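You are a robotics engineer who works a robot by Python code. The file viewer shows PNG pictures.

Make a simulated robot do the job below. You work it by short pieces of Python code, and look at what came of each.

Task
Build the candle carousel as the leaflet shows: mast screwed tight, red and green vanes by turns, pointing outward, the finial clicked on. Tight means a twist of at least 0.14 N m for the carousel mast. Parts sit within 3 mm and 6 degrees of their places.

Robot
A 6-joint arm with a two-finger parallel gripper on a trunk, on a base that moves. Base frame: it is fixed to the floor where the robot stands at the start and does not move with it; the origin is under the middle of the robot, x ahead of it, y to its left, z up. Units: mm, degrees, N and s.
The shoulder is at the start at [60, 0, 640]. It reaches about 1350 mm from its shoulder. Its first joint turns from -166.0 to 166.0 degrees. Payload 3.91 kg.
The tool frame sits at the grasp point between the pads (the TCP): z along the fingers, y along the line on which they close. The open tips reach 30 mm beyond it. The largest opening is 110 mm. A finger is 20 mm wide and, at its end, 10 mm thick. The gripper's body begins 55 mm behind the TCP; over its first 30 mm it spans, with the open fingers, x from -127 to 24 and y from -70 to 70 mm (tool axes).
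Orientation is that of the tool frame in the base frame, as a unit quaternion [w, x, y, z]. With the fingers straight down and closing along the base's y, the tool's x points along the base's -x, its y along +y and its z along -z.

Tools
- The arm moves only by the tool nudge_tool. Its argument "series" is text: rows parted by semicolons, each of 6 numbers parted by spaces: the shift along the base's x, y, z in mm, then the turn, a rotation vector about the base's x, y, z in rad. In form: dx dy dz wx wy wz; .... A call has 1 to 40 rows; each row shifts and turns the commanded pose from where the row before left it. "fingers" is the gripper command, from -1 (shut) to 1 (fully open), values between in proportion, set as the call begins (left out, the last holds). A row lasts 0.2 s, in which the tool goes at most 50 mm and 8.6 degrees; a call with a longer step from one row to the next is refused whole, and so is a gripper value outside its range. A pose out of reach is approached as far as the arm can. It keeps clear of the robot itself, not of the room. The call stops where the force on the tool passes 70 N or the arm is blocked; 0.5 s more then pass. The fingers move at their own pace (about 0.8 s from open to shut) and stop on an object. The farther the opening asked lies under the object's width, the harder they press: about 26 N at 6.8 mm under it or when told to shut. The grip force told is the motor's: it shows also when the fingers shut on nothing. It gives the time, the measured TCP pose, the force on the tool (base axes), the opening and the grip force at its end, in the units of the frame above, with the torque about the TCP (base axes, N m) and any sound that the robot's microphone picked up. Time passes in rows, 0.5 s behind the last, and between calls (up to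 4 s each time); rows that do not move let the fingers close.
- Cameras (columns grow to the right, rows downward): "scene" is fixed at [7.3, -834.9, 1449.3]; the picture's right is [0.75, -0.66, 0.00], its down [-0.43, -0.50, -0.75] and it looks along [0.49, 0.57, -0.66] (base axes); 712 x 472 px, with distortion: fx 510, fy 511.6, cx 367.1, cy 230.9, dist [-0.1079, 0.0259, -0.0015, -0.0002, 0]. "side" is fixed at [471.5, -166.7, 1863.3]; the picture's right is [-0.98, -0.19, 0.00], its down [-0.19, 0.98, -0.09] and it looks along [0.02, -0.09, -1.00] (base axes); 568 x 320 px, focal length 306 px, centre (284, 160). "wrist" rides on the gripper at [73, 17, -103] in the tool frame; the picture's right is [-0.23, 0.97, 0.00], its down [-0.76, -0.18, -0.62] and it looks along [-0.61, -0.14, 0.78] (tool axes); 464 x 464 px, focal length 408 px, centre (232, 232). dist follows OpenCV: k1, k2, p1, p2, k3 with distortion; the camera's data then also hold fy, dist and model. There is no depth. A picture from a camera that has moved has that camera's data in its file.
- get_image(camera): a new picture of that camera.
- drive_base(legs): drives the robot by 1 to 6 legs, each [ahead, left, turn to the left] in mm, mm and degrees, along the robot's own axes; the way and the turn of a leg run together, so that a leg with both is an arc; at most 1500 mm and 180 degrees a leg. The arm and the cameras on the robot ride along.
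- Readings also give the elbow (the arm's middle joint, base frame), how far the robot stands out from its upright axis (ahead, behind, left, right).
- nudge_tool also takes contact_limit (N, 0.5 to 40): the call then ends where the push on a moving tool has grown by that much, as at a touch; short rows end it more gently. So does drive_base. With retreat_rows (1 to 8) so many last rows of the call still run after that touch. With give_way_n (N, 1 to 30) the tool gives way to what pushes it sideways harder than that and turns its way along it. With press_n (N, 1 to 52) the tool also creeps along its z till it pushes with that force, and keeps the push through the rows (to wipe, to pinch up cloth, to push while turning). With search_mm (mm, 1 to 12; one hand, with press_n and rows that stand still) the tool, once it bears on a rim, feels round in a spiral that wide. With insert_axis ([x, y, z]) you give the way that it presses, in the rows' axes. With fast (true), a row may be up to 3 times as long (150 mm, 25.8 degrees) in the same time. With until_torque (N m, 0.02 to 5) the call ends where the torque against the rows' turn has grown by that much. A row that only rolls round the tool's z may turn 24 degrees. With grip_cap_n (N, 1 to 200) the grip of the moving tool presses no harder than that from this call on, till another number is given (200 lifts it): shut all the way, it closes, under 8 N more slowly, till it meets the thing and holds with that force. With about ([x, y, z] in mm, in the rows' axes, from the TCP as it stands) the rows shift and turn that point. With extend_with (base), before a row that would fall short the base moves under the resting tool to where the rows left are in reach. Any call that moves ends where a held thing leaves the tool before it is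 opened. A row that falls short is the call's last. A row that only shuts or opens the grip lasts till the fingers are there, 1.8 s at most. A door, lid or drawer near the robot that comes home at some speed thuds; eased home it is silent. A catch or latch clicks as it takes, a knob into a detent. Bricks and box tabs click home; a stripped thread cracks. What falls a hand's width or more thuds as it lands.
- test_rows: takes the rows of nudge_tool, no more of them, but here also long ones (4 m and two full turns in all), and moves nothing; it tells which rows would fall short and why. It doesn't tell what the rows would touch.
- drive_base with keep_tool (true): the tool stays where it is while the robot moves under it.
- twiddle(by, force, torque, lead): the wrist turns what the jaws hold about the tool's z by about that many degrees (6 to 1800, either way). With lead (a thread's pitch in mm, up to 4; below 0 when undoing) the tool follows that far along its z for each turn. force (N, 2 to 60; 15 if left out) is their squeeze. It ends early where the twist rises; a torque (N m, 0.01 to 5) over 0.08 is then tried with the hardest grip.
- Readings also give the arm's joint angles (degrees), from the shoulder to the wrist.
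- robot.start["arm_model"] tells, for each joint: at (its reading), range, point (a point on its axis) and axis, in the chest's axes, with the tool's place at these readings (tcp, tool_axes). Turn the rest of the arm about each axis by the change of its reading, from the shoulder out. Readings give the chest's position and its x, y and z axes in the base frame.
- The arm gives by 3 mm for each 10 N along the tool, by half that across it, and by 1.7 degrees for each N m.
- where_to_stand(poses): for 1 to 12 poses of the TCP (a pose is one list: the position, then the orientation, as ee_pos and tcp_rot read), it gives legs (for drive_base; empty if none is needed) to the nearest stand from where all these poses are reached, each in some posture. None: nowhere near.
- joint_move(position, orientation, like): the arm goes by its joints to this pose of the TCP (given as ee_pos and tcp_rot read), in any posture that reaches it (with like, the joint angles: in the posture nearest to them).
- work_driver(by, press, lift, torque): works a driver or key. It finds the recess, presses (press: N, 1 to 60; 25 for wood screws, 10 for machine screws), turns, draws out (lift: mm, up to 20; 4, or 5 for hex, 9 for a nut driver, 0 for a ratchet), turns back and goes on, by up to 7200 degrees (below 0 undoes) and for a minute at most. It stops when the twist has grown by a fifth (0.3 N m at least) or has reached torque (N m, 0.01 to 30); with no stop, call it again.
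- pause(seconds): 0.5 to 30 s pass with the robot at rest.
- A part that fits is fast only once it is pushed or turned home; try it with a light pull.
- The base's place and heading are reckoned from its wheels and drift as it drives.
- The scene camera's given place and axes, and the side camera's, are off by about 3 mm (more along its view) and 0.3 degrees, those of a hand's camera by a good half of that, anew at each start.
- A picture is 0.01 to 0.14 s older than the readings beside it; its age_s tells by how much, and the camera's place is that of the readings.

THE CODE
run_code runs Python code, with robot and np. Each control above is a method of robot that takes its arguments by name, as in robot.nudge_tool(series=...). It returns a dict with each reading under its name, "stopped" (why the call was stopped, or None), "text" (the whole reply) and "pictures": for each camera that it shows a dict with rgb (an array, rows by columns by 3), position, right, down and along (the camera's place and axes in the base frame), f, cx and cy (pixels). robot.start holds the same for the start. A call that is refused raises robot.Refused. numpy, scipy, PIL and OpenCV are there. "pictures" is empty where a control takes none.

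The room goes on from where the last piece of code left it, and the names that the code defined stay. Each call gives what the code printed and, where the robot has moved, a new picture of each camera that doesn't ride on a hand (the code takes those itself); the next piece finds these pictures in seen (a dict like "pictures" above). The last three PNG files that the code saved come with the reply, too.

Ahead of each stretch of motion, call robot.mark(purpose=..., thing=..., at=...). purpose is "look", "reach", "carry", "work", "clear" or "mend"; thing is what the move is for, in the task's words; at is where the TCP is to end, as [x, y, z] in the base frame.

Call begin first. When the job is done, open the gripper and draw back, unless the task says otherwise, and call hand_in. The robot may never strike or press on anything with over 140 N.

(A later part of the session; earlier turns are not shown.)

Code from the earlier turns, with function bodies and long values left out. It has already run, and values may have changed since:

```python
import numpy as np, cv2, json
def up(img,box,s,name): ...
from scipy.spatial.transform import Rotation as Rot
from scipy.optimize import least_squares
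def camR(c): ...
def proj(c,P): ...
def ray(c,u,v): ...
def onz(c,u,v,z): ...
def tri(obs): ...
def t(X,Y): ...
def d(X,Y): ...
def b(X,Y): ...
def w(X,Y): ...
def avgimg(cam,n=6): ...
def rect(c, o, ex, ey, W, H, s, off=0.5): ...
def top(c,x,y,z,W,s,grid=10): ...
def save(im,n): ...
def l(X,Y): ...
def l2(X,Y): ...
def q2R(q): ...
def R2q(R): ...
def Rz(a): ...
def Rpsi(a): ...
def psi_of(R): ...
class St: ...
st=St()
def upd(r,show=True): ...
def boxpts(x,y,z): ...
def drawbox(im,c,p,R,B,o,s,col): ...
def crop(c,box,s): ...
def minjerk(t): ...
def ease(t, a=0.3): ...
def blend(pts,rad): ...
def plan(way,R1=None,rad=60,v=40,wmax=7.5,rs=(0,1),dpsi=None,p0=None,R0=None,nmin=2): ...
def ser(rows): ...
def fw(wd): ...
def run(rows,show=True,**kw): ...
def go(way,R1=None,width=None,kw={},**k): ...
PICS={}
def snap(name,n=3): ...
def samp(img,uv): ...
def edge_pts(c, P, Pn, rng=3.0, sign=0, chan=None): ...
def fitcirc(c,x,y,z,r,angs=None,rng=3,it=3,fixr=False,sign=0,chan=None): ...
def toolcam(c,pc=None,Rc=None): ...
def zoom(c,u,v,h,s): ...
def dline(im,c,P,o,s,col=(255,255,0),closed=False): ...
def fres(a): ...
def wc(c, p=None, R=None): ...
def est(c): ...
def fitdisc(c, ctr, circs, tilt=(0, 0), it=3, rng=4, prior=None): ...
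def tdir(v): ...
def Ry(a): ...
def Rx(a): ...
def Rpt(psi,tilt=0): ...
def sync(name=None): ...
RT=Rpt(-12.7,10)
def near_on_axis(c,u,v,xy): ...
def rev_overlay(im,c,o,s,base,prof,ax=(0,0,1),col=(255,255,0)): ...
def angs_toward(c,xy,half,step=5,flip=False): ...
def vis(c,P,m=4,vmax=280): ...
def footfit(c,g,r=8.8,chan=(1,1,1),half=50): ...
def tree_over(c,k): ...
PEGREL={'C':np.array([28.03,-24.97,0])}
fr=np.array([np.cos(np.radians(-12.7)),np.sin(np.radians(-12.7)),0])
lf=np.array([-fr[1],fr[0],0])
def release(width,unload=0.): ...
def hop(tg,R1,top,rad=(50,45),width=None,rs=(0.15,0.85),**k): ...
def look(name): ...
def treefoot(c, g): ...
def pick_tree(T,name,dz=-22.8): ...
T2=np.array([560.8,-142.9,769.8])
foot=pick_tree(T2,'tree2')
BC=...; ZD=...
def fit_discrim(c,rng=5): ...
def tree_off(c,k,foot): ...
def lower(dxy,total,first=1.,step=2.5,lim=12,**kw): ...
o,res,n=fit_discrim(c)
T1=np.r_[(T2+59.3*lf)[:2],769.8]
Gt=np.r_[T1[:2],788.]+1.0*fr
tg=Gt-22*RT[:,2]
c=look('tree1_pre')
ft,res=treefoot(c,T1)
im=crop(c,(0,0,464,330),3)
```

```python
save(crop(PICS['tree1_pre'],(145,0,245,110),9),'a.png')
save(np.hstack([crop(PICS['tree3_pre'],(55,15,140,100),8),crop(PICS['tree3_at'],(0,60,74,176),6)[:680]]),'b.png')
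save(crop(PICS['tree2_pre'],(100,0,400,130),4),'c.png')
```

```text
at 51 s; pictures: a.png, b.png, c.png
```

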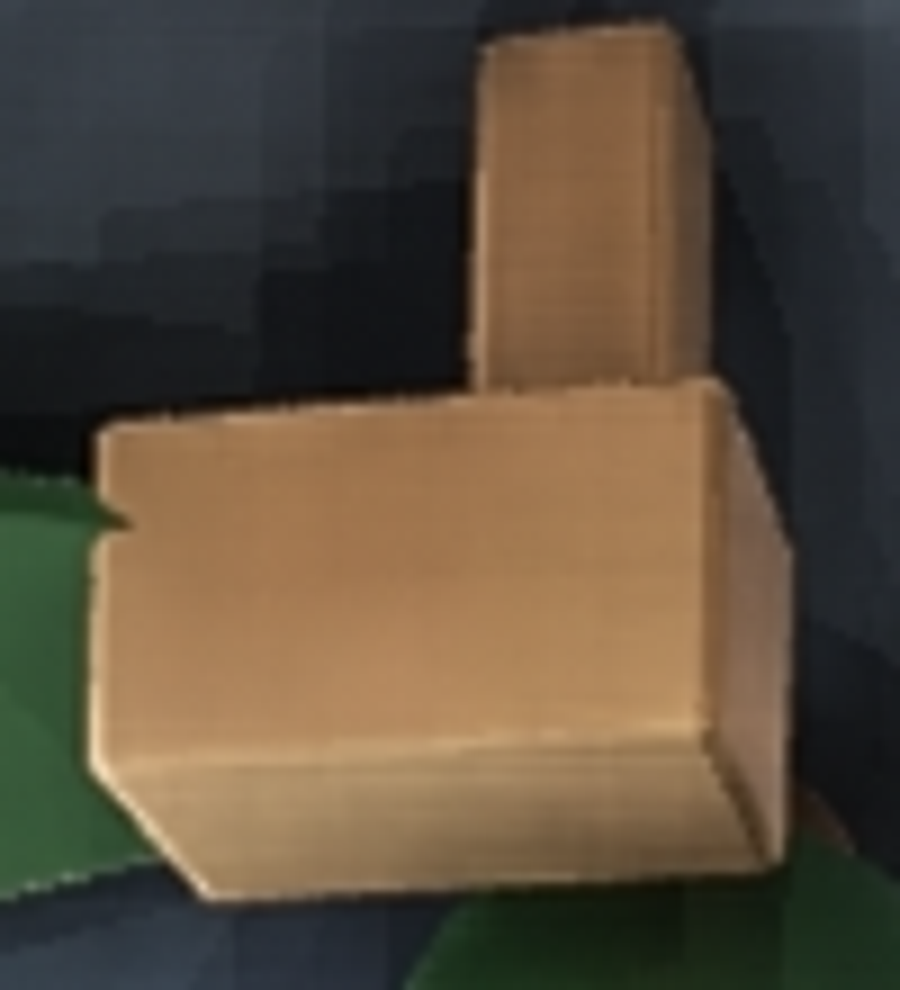

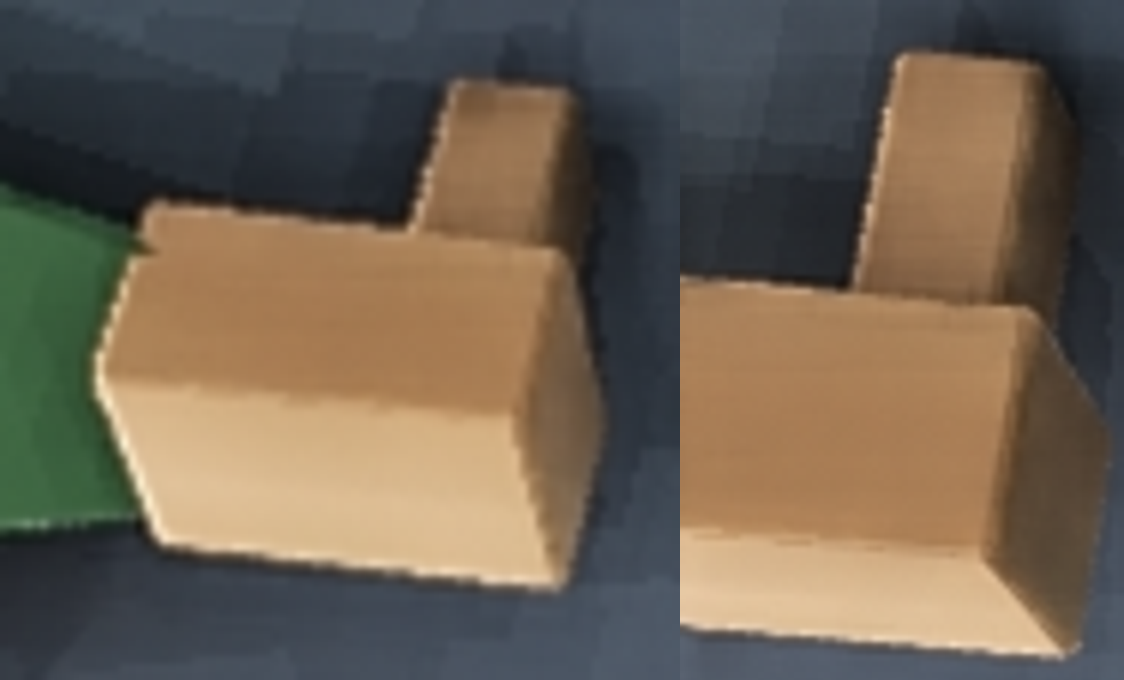

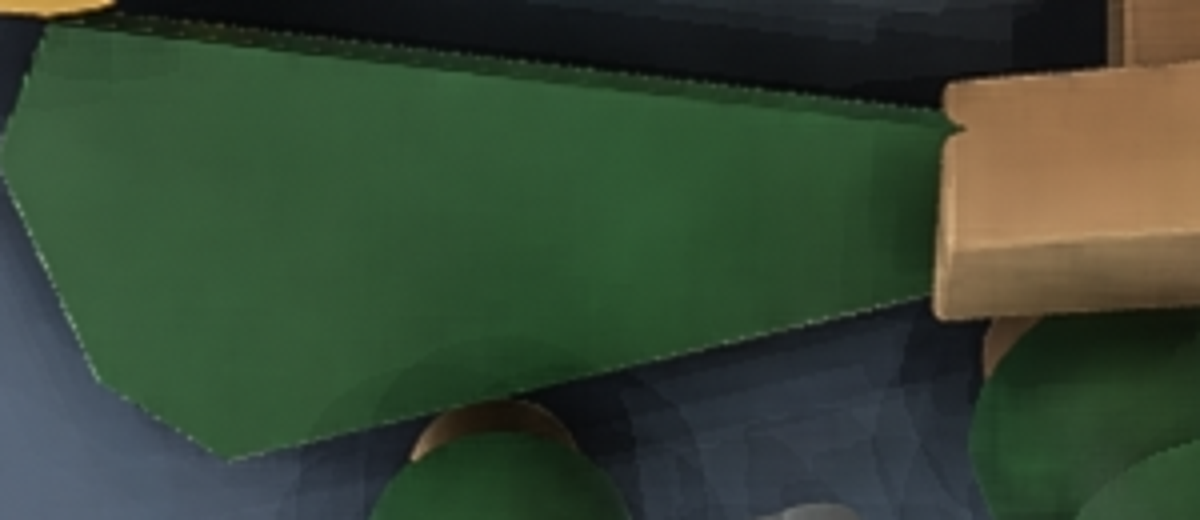

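```python
VN=['L','W','H','x0','a','tl','pitch','zc','x1','w1','x2','w2','xr','wr']
VP=dict(L=22,W=14,H=14,x0=5,a=7,tl=15,pitch=35,zc=7,x1=80,w1=22,x2=88,w2=13,xr=15,wr=8)
def vpt(k,P):
    if k[0]=='B': return np.array([-P['x0']+P['L']*k[1],P['W']/2*k[2],P['H']*k[3]])
    if k[0]=='T': return np.array([P['a']/2*k[1],P['a']/2*k[2],-P['tl']*(k[3] if len(k)>3 else 1)])
    x,w={'M':(P['x1'],P['w1']),'E':(P['x2'],P['w2']),'R':(P['xr'],P['wr'])}[k[0]]
    pa=np.radians(P['pitch']); th=1.0*(k[2] if len(k)>2 else 1)
    return np.array([x,k[1]*w*np.cos(pa)-th*np.sin(pa),P['zc']+k[1]*w*np.sin(pa)+th*np.cos(pa)])
def cr(o,s,L): return [(k,o[0]+X/s,o[1]+Y/s) for k,X,Y in L]
VO=[('g2','tree1_pre',cr((145,0),9,[(('B',1,-1,0),96,427),(('B',0,-1,0),718,375),(('B',0,-1,1),706,738),(('B',1,-1,1),88,770),(('B',1,1,1),203,904),(('B',0,1,1),781,873),(('B',0,1,0),794,548),(('T',1,-1),480,40),(('T',-1,-1),672,18)])+cr((0,0),3,[(('M',1),78,389)])),
('g2','tree2_pre',cr((100,0),4,[(('B',1,-1,0),945,82),(('B',1,-1,1),952,248),(('B',1,1,1),936,322),(('M',-1),48,25),(('E',-1),0,160),(('E',1),100,381),(('M',1),228,463)])),
('g2','tree3_pre',cr((0,0),3,[(('M',1),882,183),(('E',1),817,127)])),
('g2','tree3_at',cr((0,0),3,[(('M',1),937,329),(('E',1),846,262),(('E',-1),831,53)])),
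('g3','tree3_pre',cr((55,15),8,[(('B',1,-1,0),148,201),(('B',0,-1,0),562,246),(('B',0,-1,1),511,414),(('B',1,-1,1),95,376),(('B',1,1,1),158,546),(('B',0,1,1),564,591),(('B',0,1,0),605,418),(('T',1,-1),453,79),(('T',-1,-1),573,88)])),
('g3','tree3_at',cr((0,60),6,[(('B',0,-1,0),347,306),(('B',0,-1,1),303,555),(('B',0,1,1),396,660),(('B',0,1,0),432,435),(('T',1,-1),218,50),(('T',-1,-1),358,60)]))]
def vR(e): return Rot.from_euler('ZYX',e,degrees=True).as_matrix()
def camadj(c,a):
    c=dict(c); Rr=Rot.from_rotvec(np.radians(a[3:])).as_matrix()
    c['position']=c['p']+Rr@(c['position']-c['p'])+a[:3]
    for k in ('right','down','along'): c[k]=Rr@c[k]
    return c
names=sorted({o[1] for o in VO}); CW={k:wc(PICS[k]) for k in names}
fitn=VN[:12]
def unpack(a):
    P=dict(VP); P.update(zip(fitn,a[:12])); return P,{'g2':a[12:18],'g3':a[18:24]},{k:a[24+6*i:30+6*i] for i,k in enumerate(names)}
def vres(a):
    P,po,ca=unpack(a); r=[]
    for vn,k,L in VO:
        c=camadj(CW[k],ca[k]); X=np.array([vpt(l[0],P) for l in L])@vR(po[vn][3:]).T+po[vn][:3]
        r.append(((proj(c,X)-np.array([l[1:] for l in L]))/0.5).ravel())
    for k in names: r.append(np.r_[ca[k][:3]/0.6,ca[k][3:]/0.1])
    return np.concatenate(r)
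a0=np.r_[[VP[k] for k in fitn],550,-82,785,-103,0,25,497,-240,785,-115,0,25,np.zeros(6*len(names))]
s=least_squares(vres,a0,loss='soft_l1'); P_,po,ca=unpack(s.x); sd=np.sqrt(np.diag(np.linalg.inv(s.jac.T@s.jac)))
print({k:(round(P_[k],2),round(sd[i],2)) for i,k in enumerate(fitn)}); print(po,sd[12:24]); print(ca); print(np.round(s.fun[:-24]*.5,1))
for vn in po:
    print(vn,{k:(vR(po[vn][3:])@vpt(k,P_)+po[vn][:3]).round(1).tolist() for k in [('T',-1,1),('T',-1,-1),('T',1,1),('T',1,-1),('M',1,-1),('M',-1,-1),('E',1,-1),('E',-1,-1),('B',0,1,1),('B',1,1,1),('B',0,1,0),('B',1,1,0)]})
```

```text
{'L': (np.float64(24.15), np.float64(0.2)), 'W': (np.float64(13.28), np.float64(0.28)), 'H': (np.float64(13.42), np.float64(0.14)), 'x0': (np.float64(6.69), np.float64(0.17)), 'a': (np.float64(7.35), np.float64(0.17)), 'tl': (np.float64(15.79), np.float64(0.2)), 'pitch': (np.float64(28.58), np.float64(1.29)), 'zc': (np.float64(6.43), np.float64(0.47)), 'x1': (np.float64(87.22), np.float64(0.58)), 'w1': (np.float64(22.47), np.float64(0.3)), 'x2': (np.float64(97.11), np.float64(0.62)), 'w2': (np.float64(11.9), np.float64(0.23))}
{'g2': array([ 546.35,  -76.15,  784.63, -107.48,   10.76,  -36.97]), 'g3': array([ 500.98, -242.77,  784.71, -120.37,    3.83,  -27.95])} [0.7  0.46 1.03 0.33 0.52 0.76 0.57 0.82 1.11 0.44 0.51 0.73]
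{'tree1_pre': array([-0.62,  0.3 ,  0.07, -0.03, -0.  ,  0.05]), 'tree2_pre': array([-0.54, -0.11,  0.05,  0.03,  0.01, -0.07]), 'tree3_at': array([ 0.73,  0.03,  0.06,  0.  ,  0.01, -0.02]), 'tree3_pre': array([ 0.47, -0.19, -0.18, -0.01, -0.02, -0.01])}
[ 0.1 -0.1  0.   0.   0.1 -0.6 -0.6  0.1  0.5  0.2  0.   0.2 -0.4  0.
  0.3 -0.3 -0.2  0.   0.   0.5  0.3  0.3 -1.9  0.2  0.3 -0.1  0.4 -0.1
 -1.5 -0.5 -0.1  0.5  0.2 -0.4 -0.4  0.   0.1  0.1 -0.3 -0.   0.2 -0.8
  0.2  0.7  0.   0.2 -0.  -0.3  0.4  0.4 -0.7 -0.2  0.6  0.1 -0.2 -0.5
  0.   0.2  0.1 -0.2  0.1  0.2  0.1  0.1 -0.  -0.1 -0.3 -0.   0.2 -0.3
 -0.3 -0.   0.1  0.4]
g2 {('T', -1, 1): [542.0, -68.1, 770.7], ('T', -1, -1): [536.2, -67.1, 775.1], ('T', 1, 1): [539.8, -75.0, 769.4], ('T', 1, -1): [534.0, -74.0, 773.7], ('M', 1, -1): [545.3, -165.8, 769.2], ('M', -1, -1): [502.5, -153.6, 775.6], ('E', 1, -1): [532.3, -172.2, 768.9], ('E', -1, -1): [509.7, -165.8, 772.3], ('B', 0, 1, 1): [560.7, -75.1, 792.5], ('B', 1, 1, 1): [553.6, -97.7, 788.0], ('B', 0, 1, 0): [553.6, -70.8, 782.0], ('B', 1, 1, 0): [546.5, -93.4, 777.4]}
g3 {('T', -1, 1): [499.8, -236.6, 769.3], ('T', -1, -1): [494.1, -233.5, 772.8], ('T', 1, 1): [496.1, -242.9, 768.8], ('T', 1, -1): [490.3, -239.8, 772.3], ('M', 1, -1): [478.8, -331.0, 783.8], ('M', -1, -1): [440.1, -308.3, 783.3], ('E', 1, -1): [464.7, -334.2, 783.0], ('E', -1, -1): [444.2, -322.1, 782.8], ('B', 0, 1, 1): [514.5, -243.7, 793.9], ('B', 1, 1, 1): [502.4, -264.5, 792.3], ('B', 0, 1, 0): [509.5, -239.8, 782.1], ('B', 1, 1, 0): [497.3, -260.6, 780.4]}
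at 51 s; pictures: none, as the robot has not moved
```

```python
VP.update(P_); VPOSE=dict(po)
def treefoot(c,g):
    # locate by the rims of the two upper tiers
    a=fitcirc(c,g[0],g[1],g[2]+13.5,13.2,angs=angs_toward(c,g,45),rng=4,chan=(-1,2,-1),sign=-1,fixr=True)
    return a[0][:3]-[0,0,13.5],a[1]
T1=np.array([574.,-85.8,769.8])
go([st.cp+[-0.9,-0.8,-31.5]],v=15)
c=look('tree1_at')
ft=T1.copy(); rel=ft-c['p']; print(rel@fr,rel@lf,rel[2])
im=zoom(c,228,200,100,5); rev_overlay(im,c,np.array([128,100]),5,ft,[(0,9),(13.5,13.2),(22,13),(34,10.5),(47,7.5),(65,0.8)]); save(im,'a.png')
```

```text
t 51.9 p [571.1 -83.9 809.2] psi -12.90 z [0.1682, -0.0371, -0.985] F [-0.3, 0.4, 0.0] T [-0.03, 0.04, 0.01] w 37.4 gf 0.0 stop None | cmd-p [-0.91 -1.33  0.97] J [9.2, -6.7, 0.0, 125.3, -0.6, 51.2, 4.0]
    ["joints allow a turn about the tool's z of: [160.0, -170.0]"]
tree1_at tcp [570.49 -84.53 808.94] est-cmd [ 0.3   0.7  -1.22]
3.705011679495943 -0.4618088559967791 -39.14261226295116
at 52 s; pictures: scene, side, a.png
```

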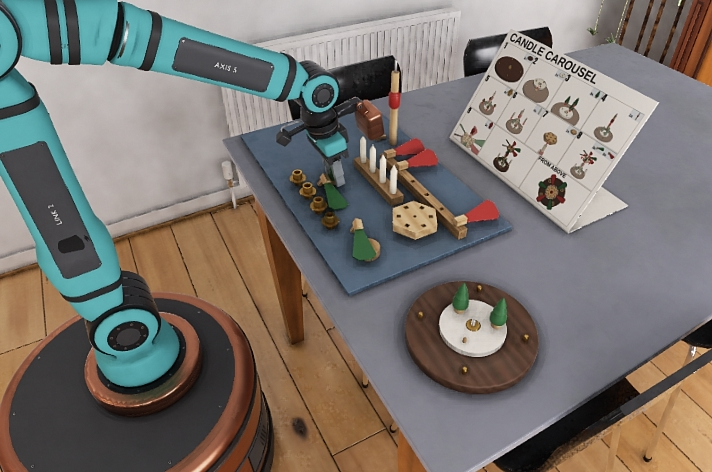

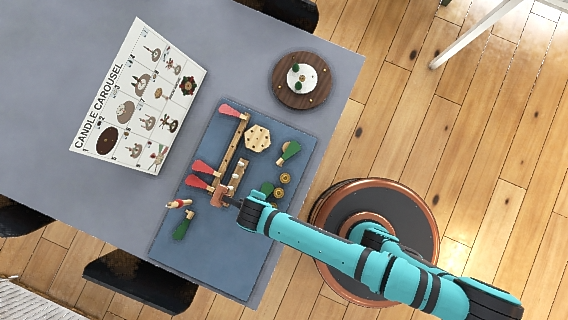

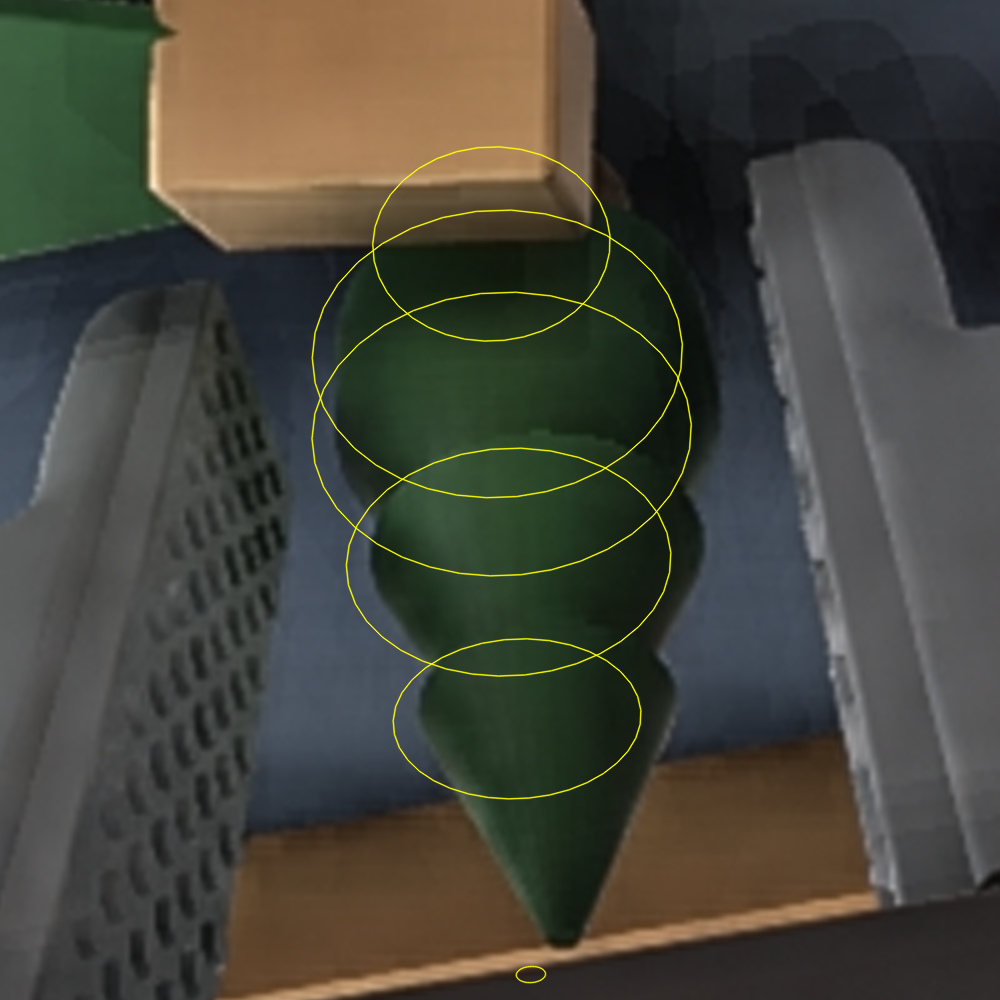

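```python
dd=1.3*lf-1.5*fr
run([[dd[0],dd[1],0,0,0,0]],show=False)
run([[0]*6],fingers=-1)
c=look('tree1_g'); zrel=769.8-(c['p'][2]+PICS['tree1_at']['p'][2])/2
if 24<st.r['width']<27:
    foot=np.r_[(3.5*fr)[:2],zrel]
    tg=np.r_[BC,ZD+16]+PEGREL['B']-foot
    robot.mark(purpose='carry',thing='tree',at=(tg-[0,0,16]).round().tolist())
    hop(tg,RT,925,rad=(55,45))
    c=look('tree1_o'); save(crop(c,(0,0,464,330),2),'b.png')
    ft,res=treefoot(c,c['p']+foot); foot=ft-c['p']; print(foot,res)
    mv=tree_off(c,'B',foot)
```

```text
t 52.9 p [569.9 -84.  809. ] psi -12.90 z [0.1682, -0.0371, -0.985] F [0.5, -1.2, 0.3] T [0.0, 0.0, -0.01] w 25.5 gf 25.8 stop None | cmd-p [-0.89  0.37  1.17] J [9.2, -6.8, 0.0, 125.4, -0.7, 51.2, 4.1]
    ['mean force: [0.21, -0.17, 0.04]', "joints allow a turn about the tool's z of: [160.0, -170.0]"]
tree1_g tcp [569.53 -84.12 808.12] est-cmd [ 0.52 -0.49 -2.05]
t 57.3 p [ 443.6 -570.8  843.8] psi -12.81 z [0.1717, -0.0413, -0.9843] F [0.1, 0.1, -0.3] T [0.01, 0.02, 0.01] w 25.5 gf 26.2 stop None | cmd-p [-2.05 -1.52  1.06] J [58.3, 8.8, 0.0, 104.0, 8.3, 60.0, -49.3]
    ["joints allow a turn about the tool's z of: [220.0, -120.0]"]
tree1_o tcp [ 443.5  -571.21  843.82] est-cmd [ 1.96  1.11 -1.04]
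[  4.73  -1.02 -38.86] 0.05
disc [ 480.12 -561.49  789.83] 0.12 66 peg rel [-35.19 -11.95   0.  ] [-35.64 -11.79   0.  ] foot rel [  5.05  -1.24 -38.86] 
 off model [ -4.07  -0.83 -15.13] off direct [ -3.63  -0.99 -15.13]
at 57 s; pictures: scene, side, b.png, a.png
```

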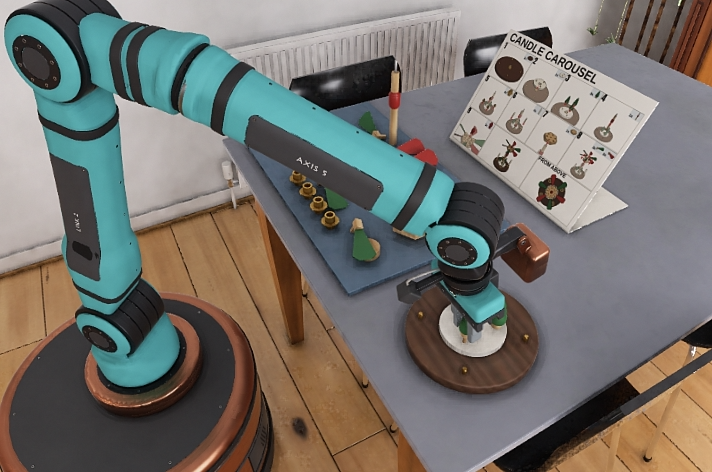

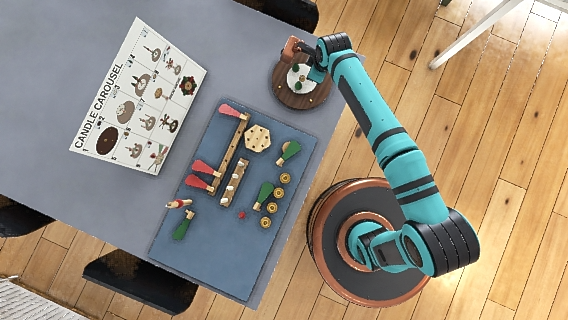

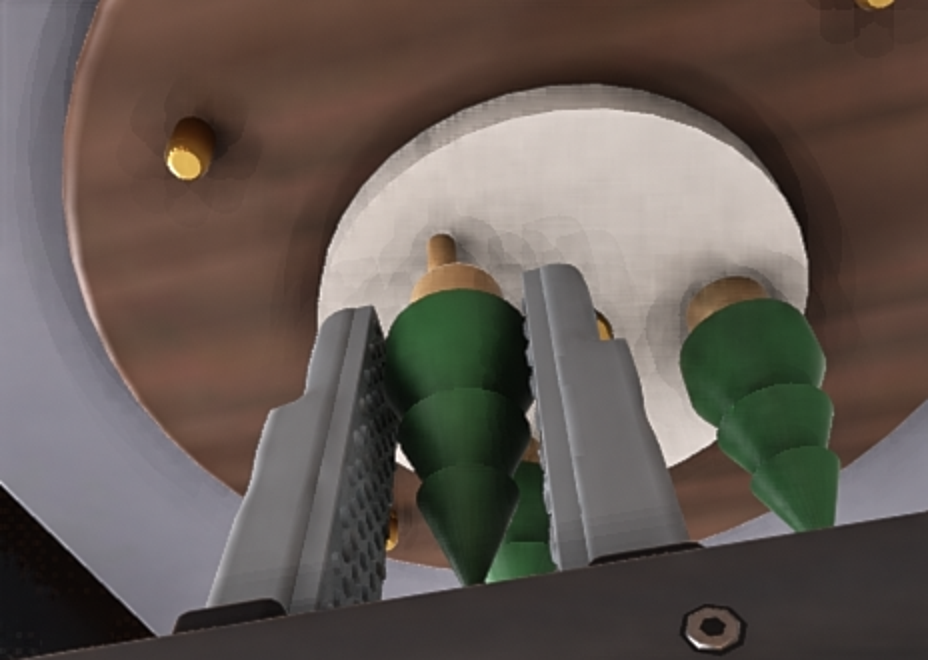

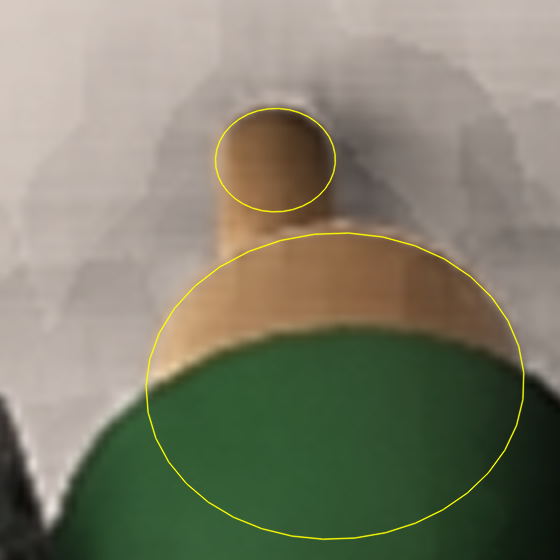

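```python
run([[-2.9,-0.9,-2,0,0,0]],show=False)
c=look('tree1_n'); o,res,n=fit_discrim(c)
off=o+np.array([-35.3,-11.9,0])-c['p']-foot; print(o,res,n,'off',off)
if np.hypot(*off[:2])<1.6:
    r=lower(off[:2]*0.8,-off[2]+3.0)
    c=look('tree1_e'); o,res,n=fit_discrim(c); print(o,res,n,'off',o+np.array([-35.3,-11.9,0])-c['p']-foot)
save(crop(c,(0,0,464,330),2),'a.png')
```

```text
tree1_n tcp [ 440.48 -572.97  842.49] est-cmd [ 1.83  0.25 -0.37]
[ 478.88 -562.45  791.4 ] 0.18 60 off [ -1.64  -0.36 -12.23]
at 58 s; pictures: scene, side, a.png
```

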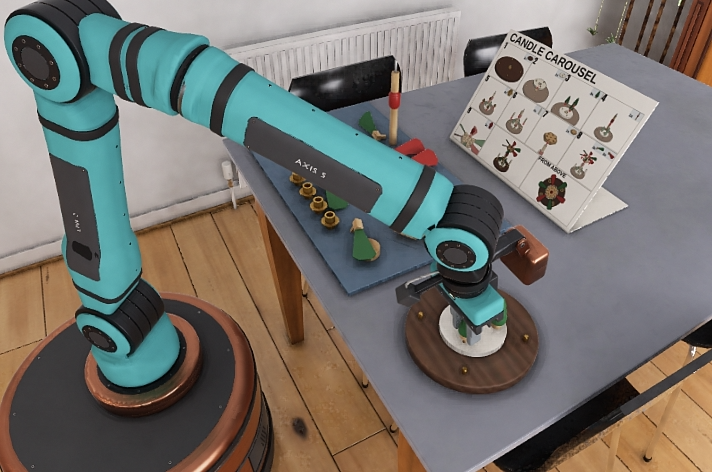

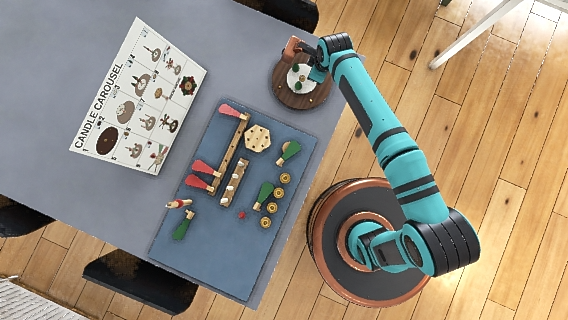

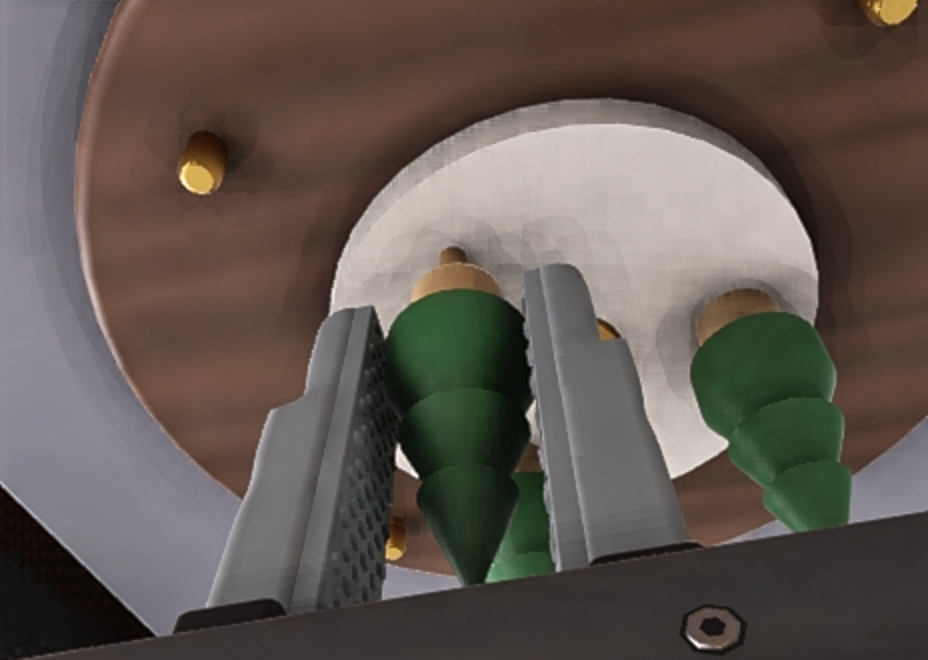

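```python
r=lower([-1.0,-0.4],15.8,first=0.5)
c=look('tree1_e'); o,res,n=fit_discrim(c); print(o,res,n,'off',o+np.array([-35.3,-11.9,0])-c['p']-foot)
save(crop(c,(0,0,464,330),2),'a.png')
S=avgimg('scene',6);D=avgimg('side',6)
save(crop(S,(360,55,420,155),10),'b.png')
```

```text
t 59.9 p [ 438.3 -574.3  838.5] psi -12.81 z [0.1737, -0.0415, -0.9839] F [-0.1, -0.4, 1.1] T [0.02, -0.02, -0.02] w 25.5 gf 26.4 stop stopped in row 7: the force on the tool changed by as much as was asked; the commanded pose now lies on the row's line, as far along as the tool got | cmd-p [ -0.65   0.68 -11.44] J [58.8, 9.0, 0.0, 104.4, 8.5, 59.5, -49.9]
    ["joints allow a turn about the tool's z of: [220.0, -120.0]", "stopped in row 7: the force on the tool changed by as much as was asked; the commanded pose now lies on the row's line, as far along as the tool got"]
tree1_e tcp [ 438.71 -574.37  838.08] est-cmd [ 1.06 -0.75 -0.42]
[ 479.48 -561.96  790.39] 0.15 66 off [ 0.74  1.53 -8.82]
at 60 s; pictures: scene, side, a.png, b.png
```

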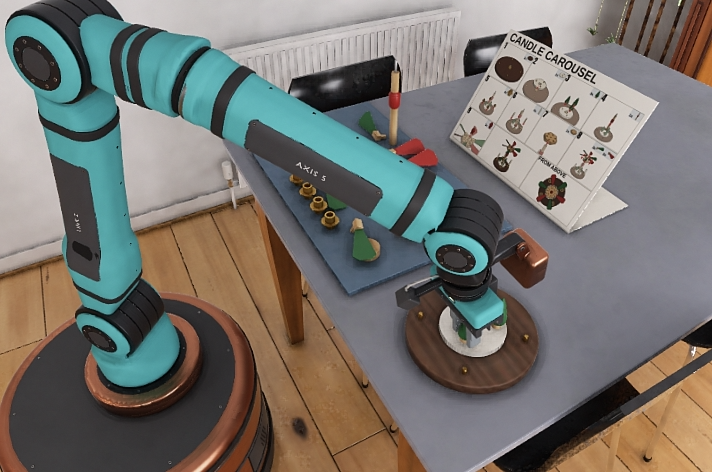

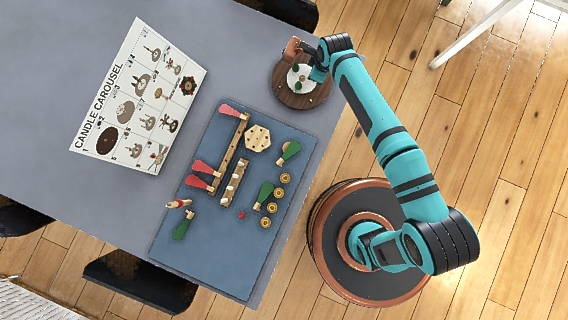

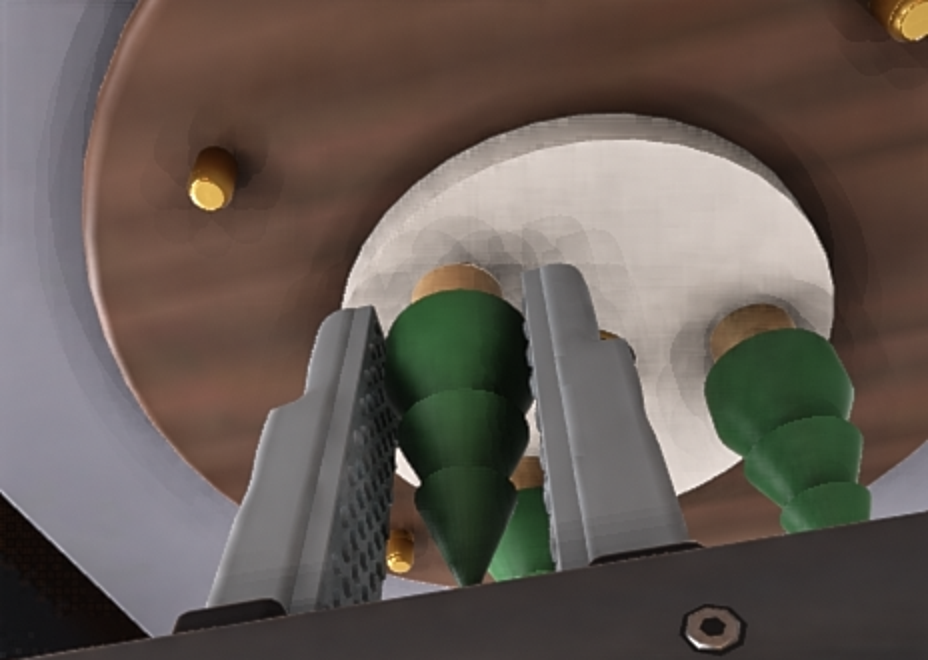

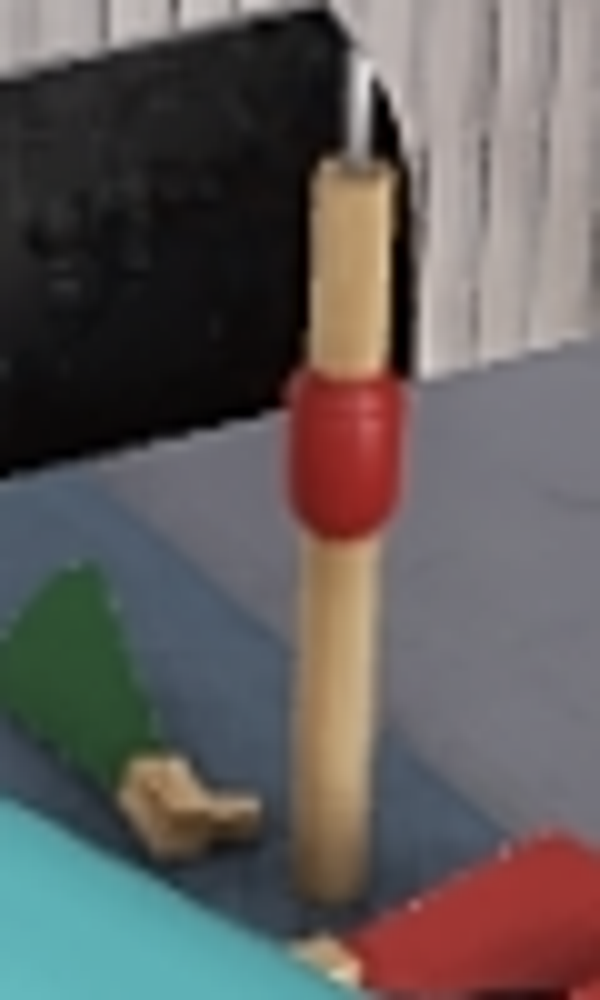

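```python
r=run([[0.6,1.2,0.3,0,0,0],[0]*6,[0,0,-1,0,0,0]]+[[0,0,-2.2,0,0,0]]*5,contact_limit=12)
if r['stopped']: st.cp[2]=st.p[2]
c=look('tree1_f'); o,res,n=fit_discrim(c); print(o,res,n,'off',o+np.array([-35.3,-11.9,0])-c['p']-foot)
save(crop(c,(0,0,464,330),2),'a.png')
```

```text
t 61.8 p [ 439.6 -572.8  828.7] psi -12.81 z [0.1737, -0.0415, -0.9839] F [0.7, -1.7, 2.3] T [-0.03, 0.0, 0.01] w 25.5 gf 26.5 stop None | cmd-p [-1.35  0.38 -1.9 ] J [58.7, 9.2, 0.0, 105.3, 8.5, 58.4, -49.9]
    ["joints allow a turn about the tool's z of: [220.0, -120.0]"]
tree1_f tcp [ 439.36 -572.66  828.82] est-cmd [ 1.11 -0.24  2.02]
[ 479.12 -561.91  789.76] 0.15 54 off [-0.27 -0.13 -0.2 ]
at 62 s; pictures: scene, side, a.png
```

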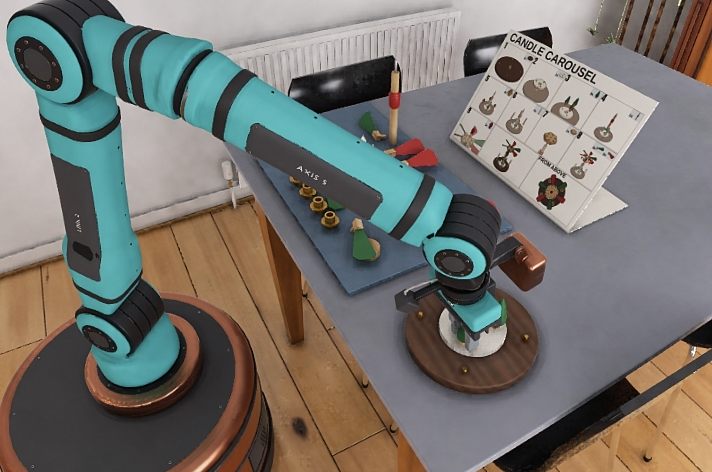

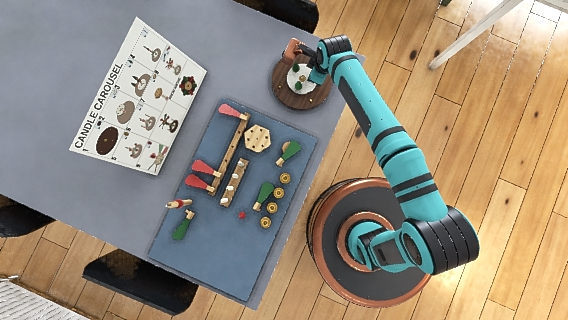

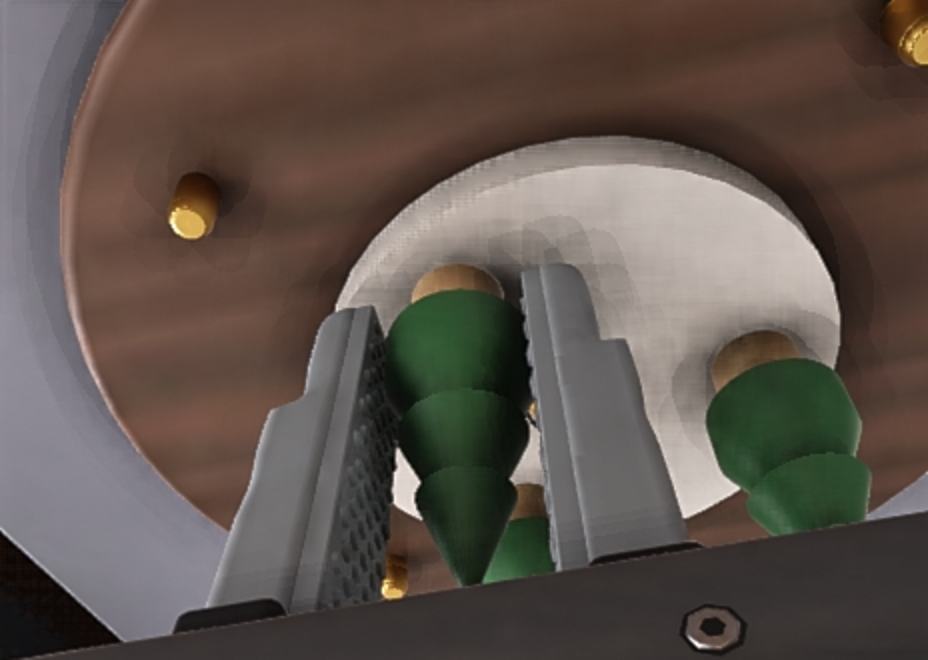

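```python
for nm,X,Y in (('pin',362,60),('wood',355,165),('bulb top',348,385),('bulb bot',342,525),('foot',333,888)):
    f0=onz(S,360+33.3,55+88.8,769.5); print(nm,near_on_axis(S,360+X/10,55+Y/10,f0[:2]))
def hand_boxes(w):
    h=w/2
    return [((-24,24),(-62,62),(-110,-55)),((-127,-78),(-32,32),(-160,-50)),((-127,0),(-16,16),(-190,-130)),((-42,42),(-42,42),(-260,-105)),
            ((-10,10),(h,h+10),(5,30)),((-10,10),(-h-10,-h),(5,30)),((-11.5,11.5),(h,h+15),(-55,5)),((-11.5,11.5),(-h-15,-h),(-55,5)),
            ((65,105),(0,36),(-135,-95)),((20,90),(0,30),(-150,-110))]
def cylpts(x,y,prof,dz=3,n=12):
    prof=np.array(prof,float); zs=np.r_[np.arange(prof[0,0],prof[-1,0],dz),prof[-1,0]]; an=np.linspace(0,2*np.pi,n,endpoint=False)
    return np.array([[x+r*np.cos(a),y+r*np.sin(a),z] for z,r in zip(zs,np.interp(zs,prof[:,0],prof[:,1])) for a in an])
OBS={}
def tree_pts(xy,z): return cylpts(*xy,[(z,9),(z+13,9),(z+13.1,13),(z+22,13),(z+34,10.5),(z+47,7.5),(z+65,1)])
def mast_pts(xy,z): return cylpts(*xy,[(z,8.5),(z+118,8.5),(z+118.1,12.5),(z+156,12.5),(z+156.1,8.5),(z+192,8.5),(z+192.1,3),(z+213,3)])
def candle_pts(xy,z,L=80): return cylpts(*xy,[(z,6.5),(z+L-10,6.5),(z+L,1)])
def cup_pts(xy,z): return cylpts(*xy,[(z,9),(z+14,9),(z+14.1,18),(z+19,18),(z+19.1,10),(z+35,10)],dz=2.4,n=16)
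BC=np.array([480.0,-561.5])
for k in 'ABC': OBS['tree'+k]=tree_pts(BC+PEGREL[k][:2],790)
OBS['mast']=mast_pts([786,-50],769.5)
CANDLE=[np.array(q)+[3,1] for q in ([659.07,-80.2],[649.44,-124.65],[640.09,-168.16],[630.19,-213.97])]
for i,q in enumerate(CANDLE): OBS['candle%d'%i]=candle_pts(q,780)
def clearance(Ps,Rs,w,skip=(),extra=(),sub=3,ret=False):
    B=hand_boxes(w)+list(extra); lo=np.array([[b[0][0],b[1][0],b[2][0]] for b in B]); hi=np.array([[b[0][1],b[1][1],b[2][1]] for b in B])
    best={}
    seq=[(Ps[0],Rs[0],0)]
    for i in range(1,len(Ps)):
        rv=Rot.from_matrix(Rs[i]@Rs[i-1].T).as_rotvec()
        for u in (np.arange(sub)+1)/sub: seq.append((Ps[i-1]*(1-u)+Ps[i]*u,Rot.from_rotvec(rv*u).as_matrix()@Rs[i-1],i))
    for k,X in OBS.items():
        if k in skip: continue
        for p,R,i in seq:
            if np.linalg.norm(X[:,:2].mean(0)-p[:2])>330: continue
            q=(X-p)@R; dd=np.maximum(lo[None]-q[:,None],q[:,None]-hi[None]); ds=np.where((dd>0).any(2),np.linalg.norm(np.clip(dd,0,None),axis=2),dd.max(2)).min(0)
            j=ds.argmin()
            if k not in best or ds[j]<best[k][0]: best[k]=(round(float(ds[j]),1),int(j),i)
    b=sorted(best.items(),key=lambda t:t[1][0])
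    return b if ret else b[:4]
p=st.cp.copy(); RV=Rpt(-12.7,0)
rows,Ps,Rs=plan([[p[0],p[1],950],[730,-125,1050],[786,-50,1050],[786,-50,1022]],RV,rad=[80,50,25],rs=(0.1,0.8))
print(len(rows),clearance(Ps,Rs,40))
```

```text
pin [784.03 -46.55 986.32]
wood [783.51 -46.04 961.23]
bulb top [783.66 -46.18 906.61]
bulb bot [783.5  -46.03 870.24]
foot [784.27 -46.79 769.5 ]
22 [('treeB', (6.8, 4, 0)), ('mast', (19.5, 4, 22)), ('treeA', (22.7, 4, 1)), ('treeC', (34.6, 1, 0))]
at 62 s; pictures: none, as the robot has not moved
```

```python
robot.mark(purpose='clear',thing='tree',at=[439,-572,890])
release(40,1.0)
robot.mark(purpose='reach',thing='carousel mast',at=[786,-48,942])
p=st.cp.copy()
go([[p[0],p[1],950],[730,-125,1050],[785.5,-48,1050],[785.5,-48,1020]],RV,rad=[80,50,25],rs=(0.1,0.8))
c=look('mast_pre'); save(crop(c,(0,0,464,330),3),'a.png')
```

```text
t 67.1 p [ 784.9  -46.  1022. ] psi -12.86 z [0.0015, -0.0042, -1.0] F [1.0, 0.1, 0.1] T [0.02, -0.02, 0.05] w 40.5 gf 0.1 stop None | cmd-p [ 0.6 -2.  -2. ] J [3.6, 12.4, 0.0, 80.3, -0.2, 87.1, 9.2]
    ["joints allow a turn about the tool's z of: [160.0, -180.0]"]
mast_pre tcp [ 784.8   -46.52 1021.68] est-cmd [-0.7   1.48  1.68]
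at 67 s; pictures: scene, side, a.png
```

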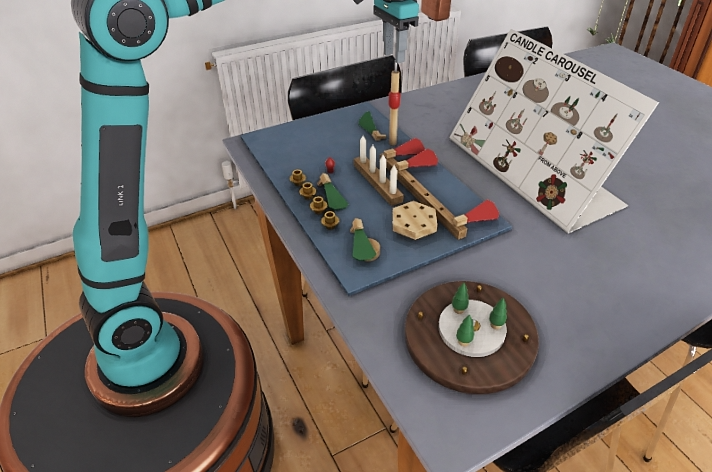

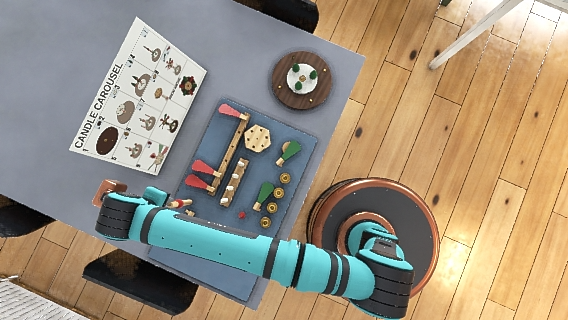

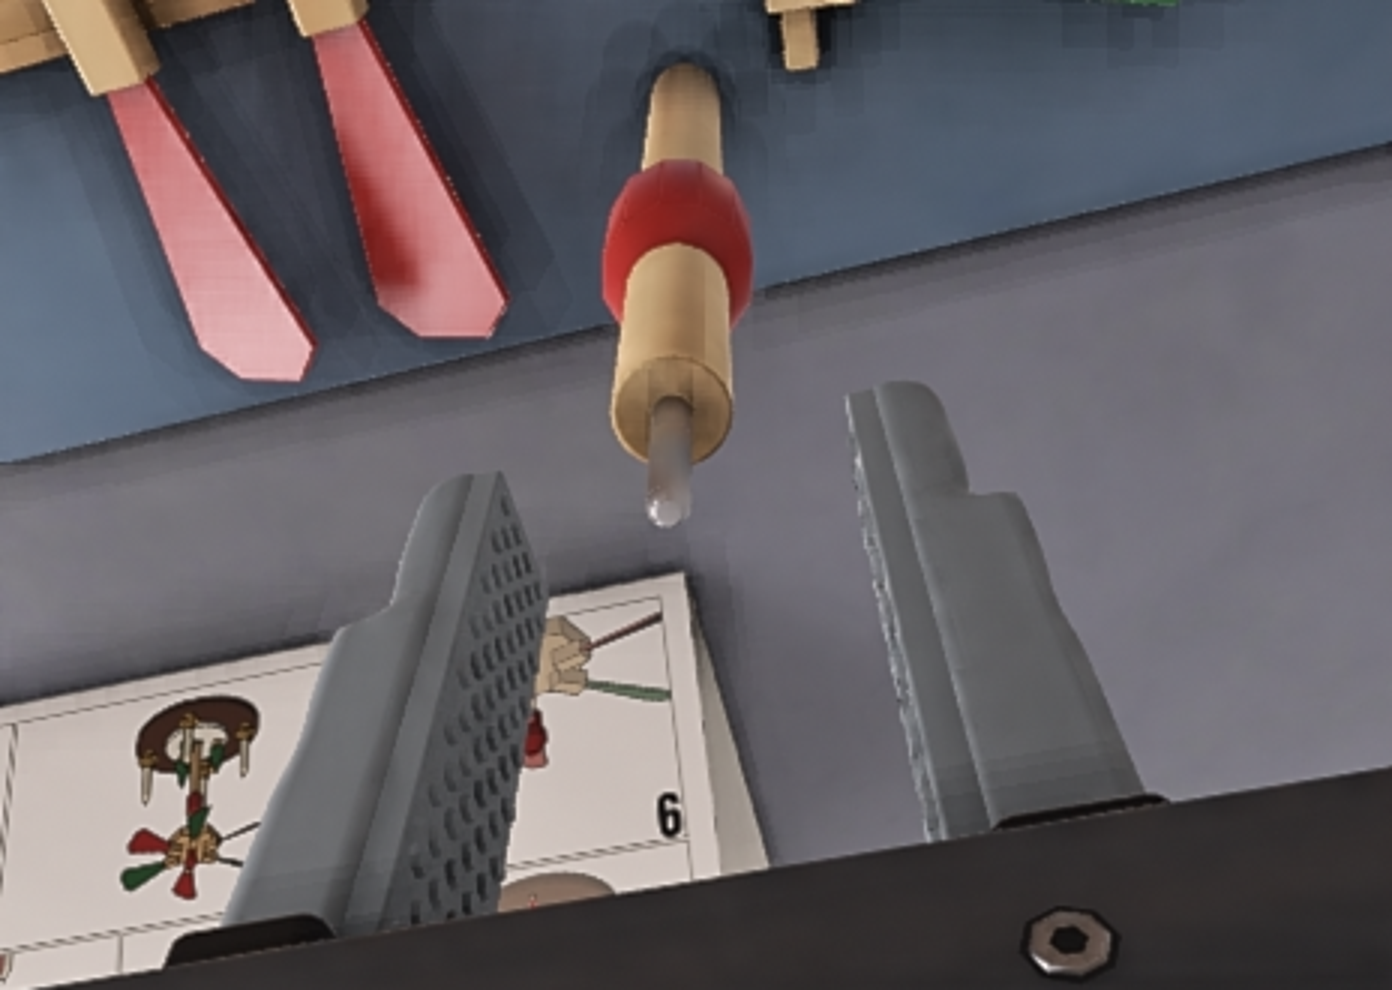

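```python
g=onz(c,686/3,96/3,769.5)
for z in (767,769.5,772): print('foot',fitcirc(c,g[0],g[1],z,9,angs=angs_toward(c,g,85),rng=3,chan=(1,0,-.5),sign=-1)[:2])
for z in (955,958,961,964):
    g2_=onz(c,672/3,410/3,z); print('top',fitcirc(c,g2_[0],g2_[1],z,9,angs=np.r_[angs_toward(c,g2_,100,flip=True)[:14],angs_toward(c,g2_,100,flip=True)[-14:],angs_toward(c,g2_,50)],rng=3)[:2])
for z in (980,983,986,989): print(onz(c,666/3,513/3,z))
save(np.hstack([zoom(c,228,45,30,12),zoom(c,224,148,30,12)]),'a.png')
save(cv2.rotate(crop(c,(0,180,260,320),5),cv2.ROTATE_180),'b.png')
```

```text
foot (array([788.51, -51.21, 767.  ,   9.  ]), np.float64(0.07))
foot (array([788.03, -50.93, 769.5 ,   8.95]), np.float64(0.06))
foot (array([787.53, -50.66, 772.  ,   8.88]), np.float64(0.07))
top (array([788.65, -51.23, 955.  ,   8.79]), np.float64(0.15))
top (array([787.38, -50.55, 958.  ,   8.64]), np.float64(0.14))
top (array([786.11, -49.85, 961.  ,   8.47]), np.float64(0.14))
top (array([784.85, -49.2 , 964.  ,   8.33]), np.float64(0.11))
[790.49 -52.84 980.  ]
[788.97 -52.   983.  ]
[787.44 -51.15 986.  ]
[785.91 -50.31 989.  ]
at 67 s; pictures: a.png, b.png
```

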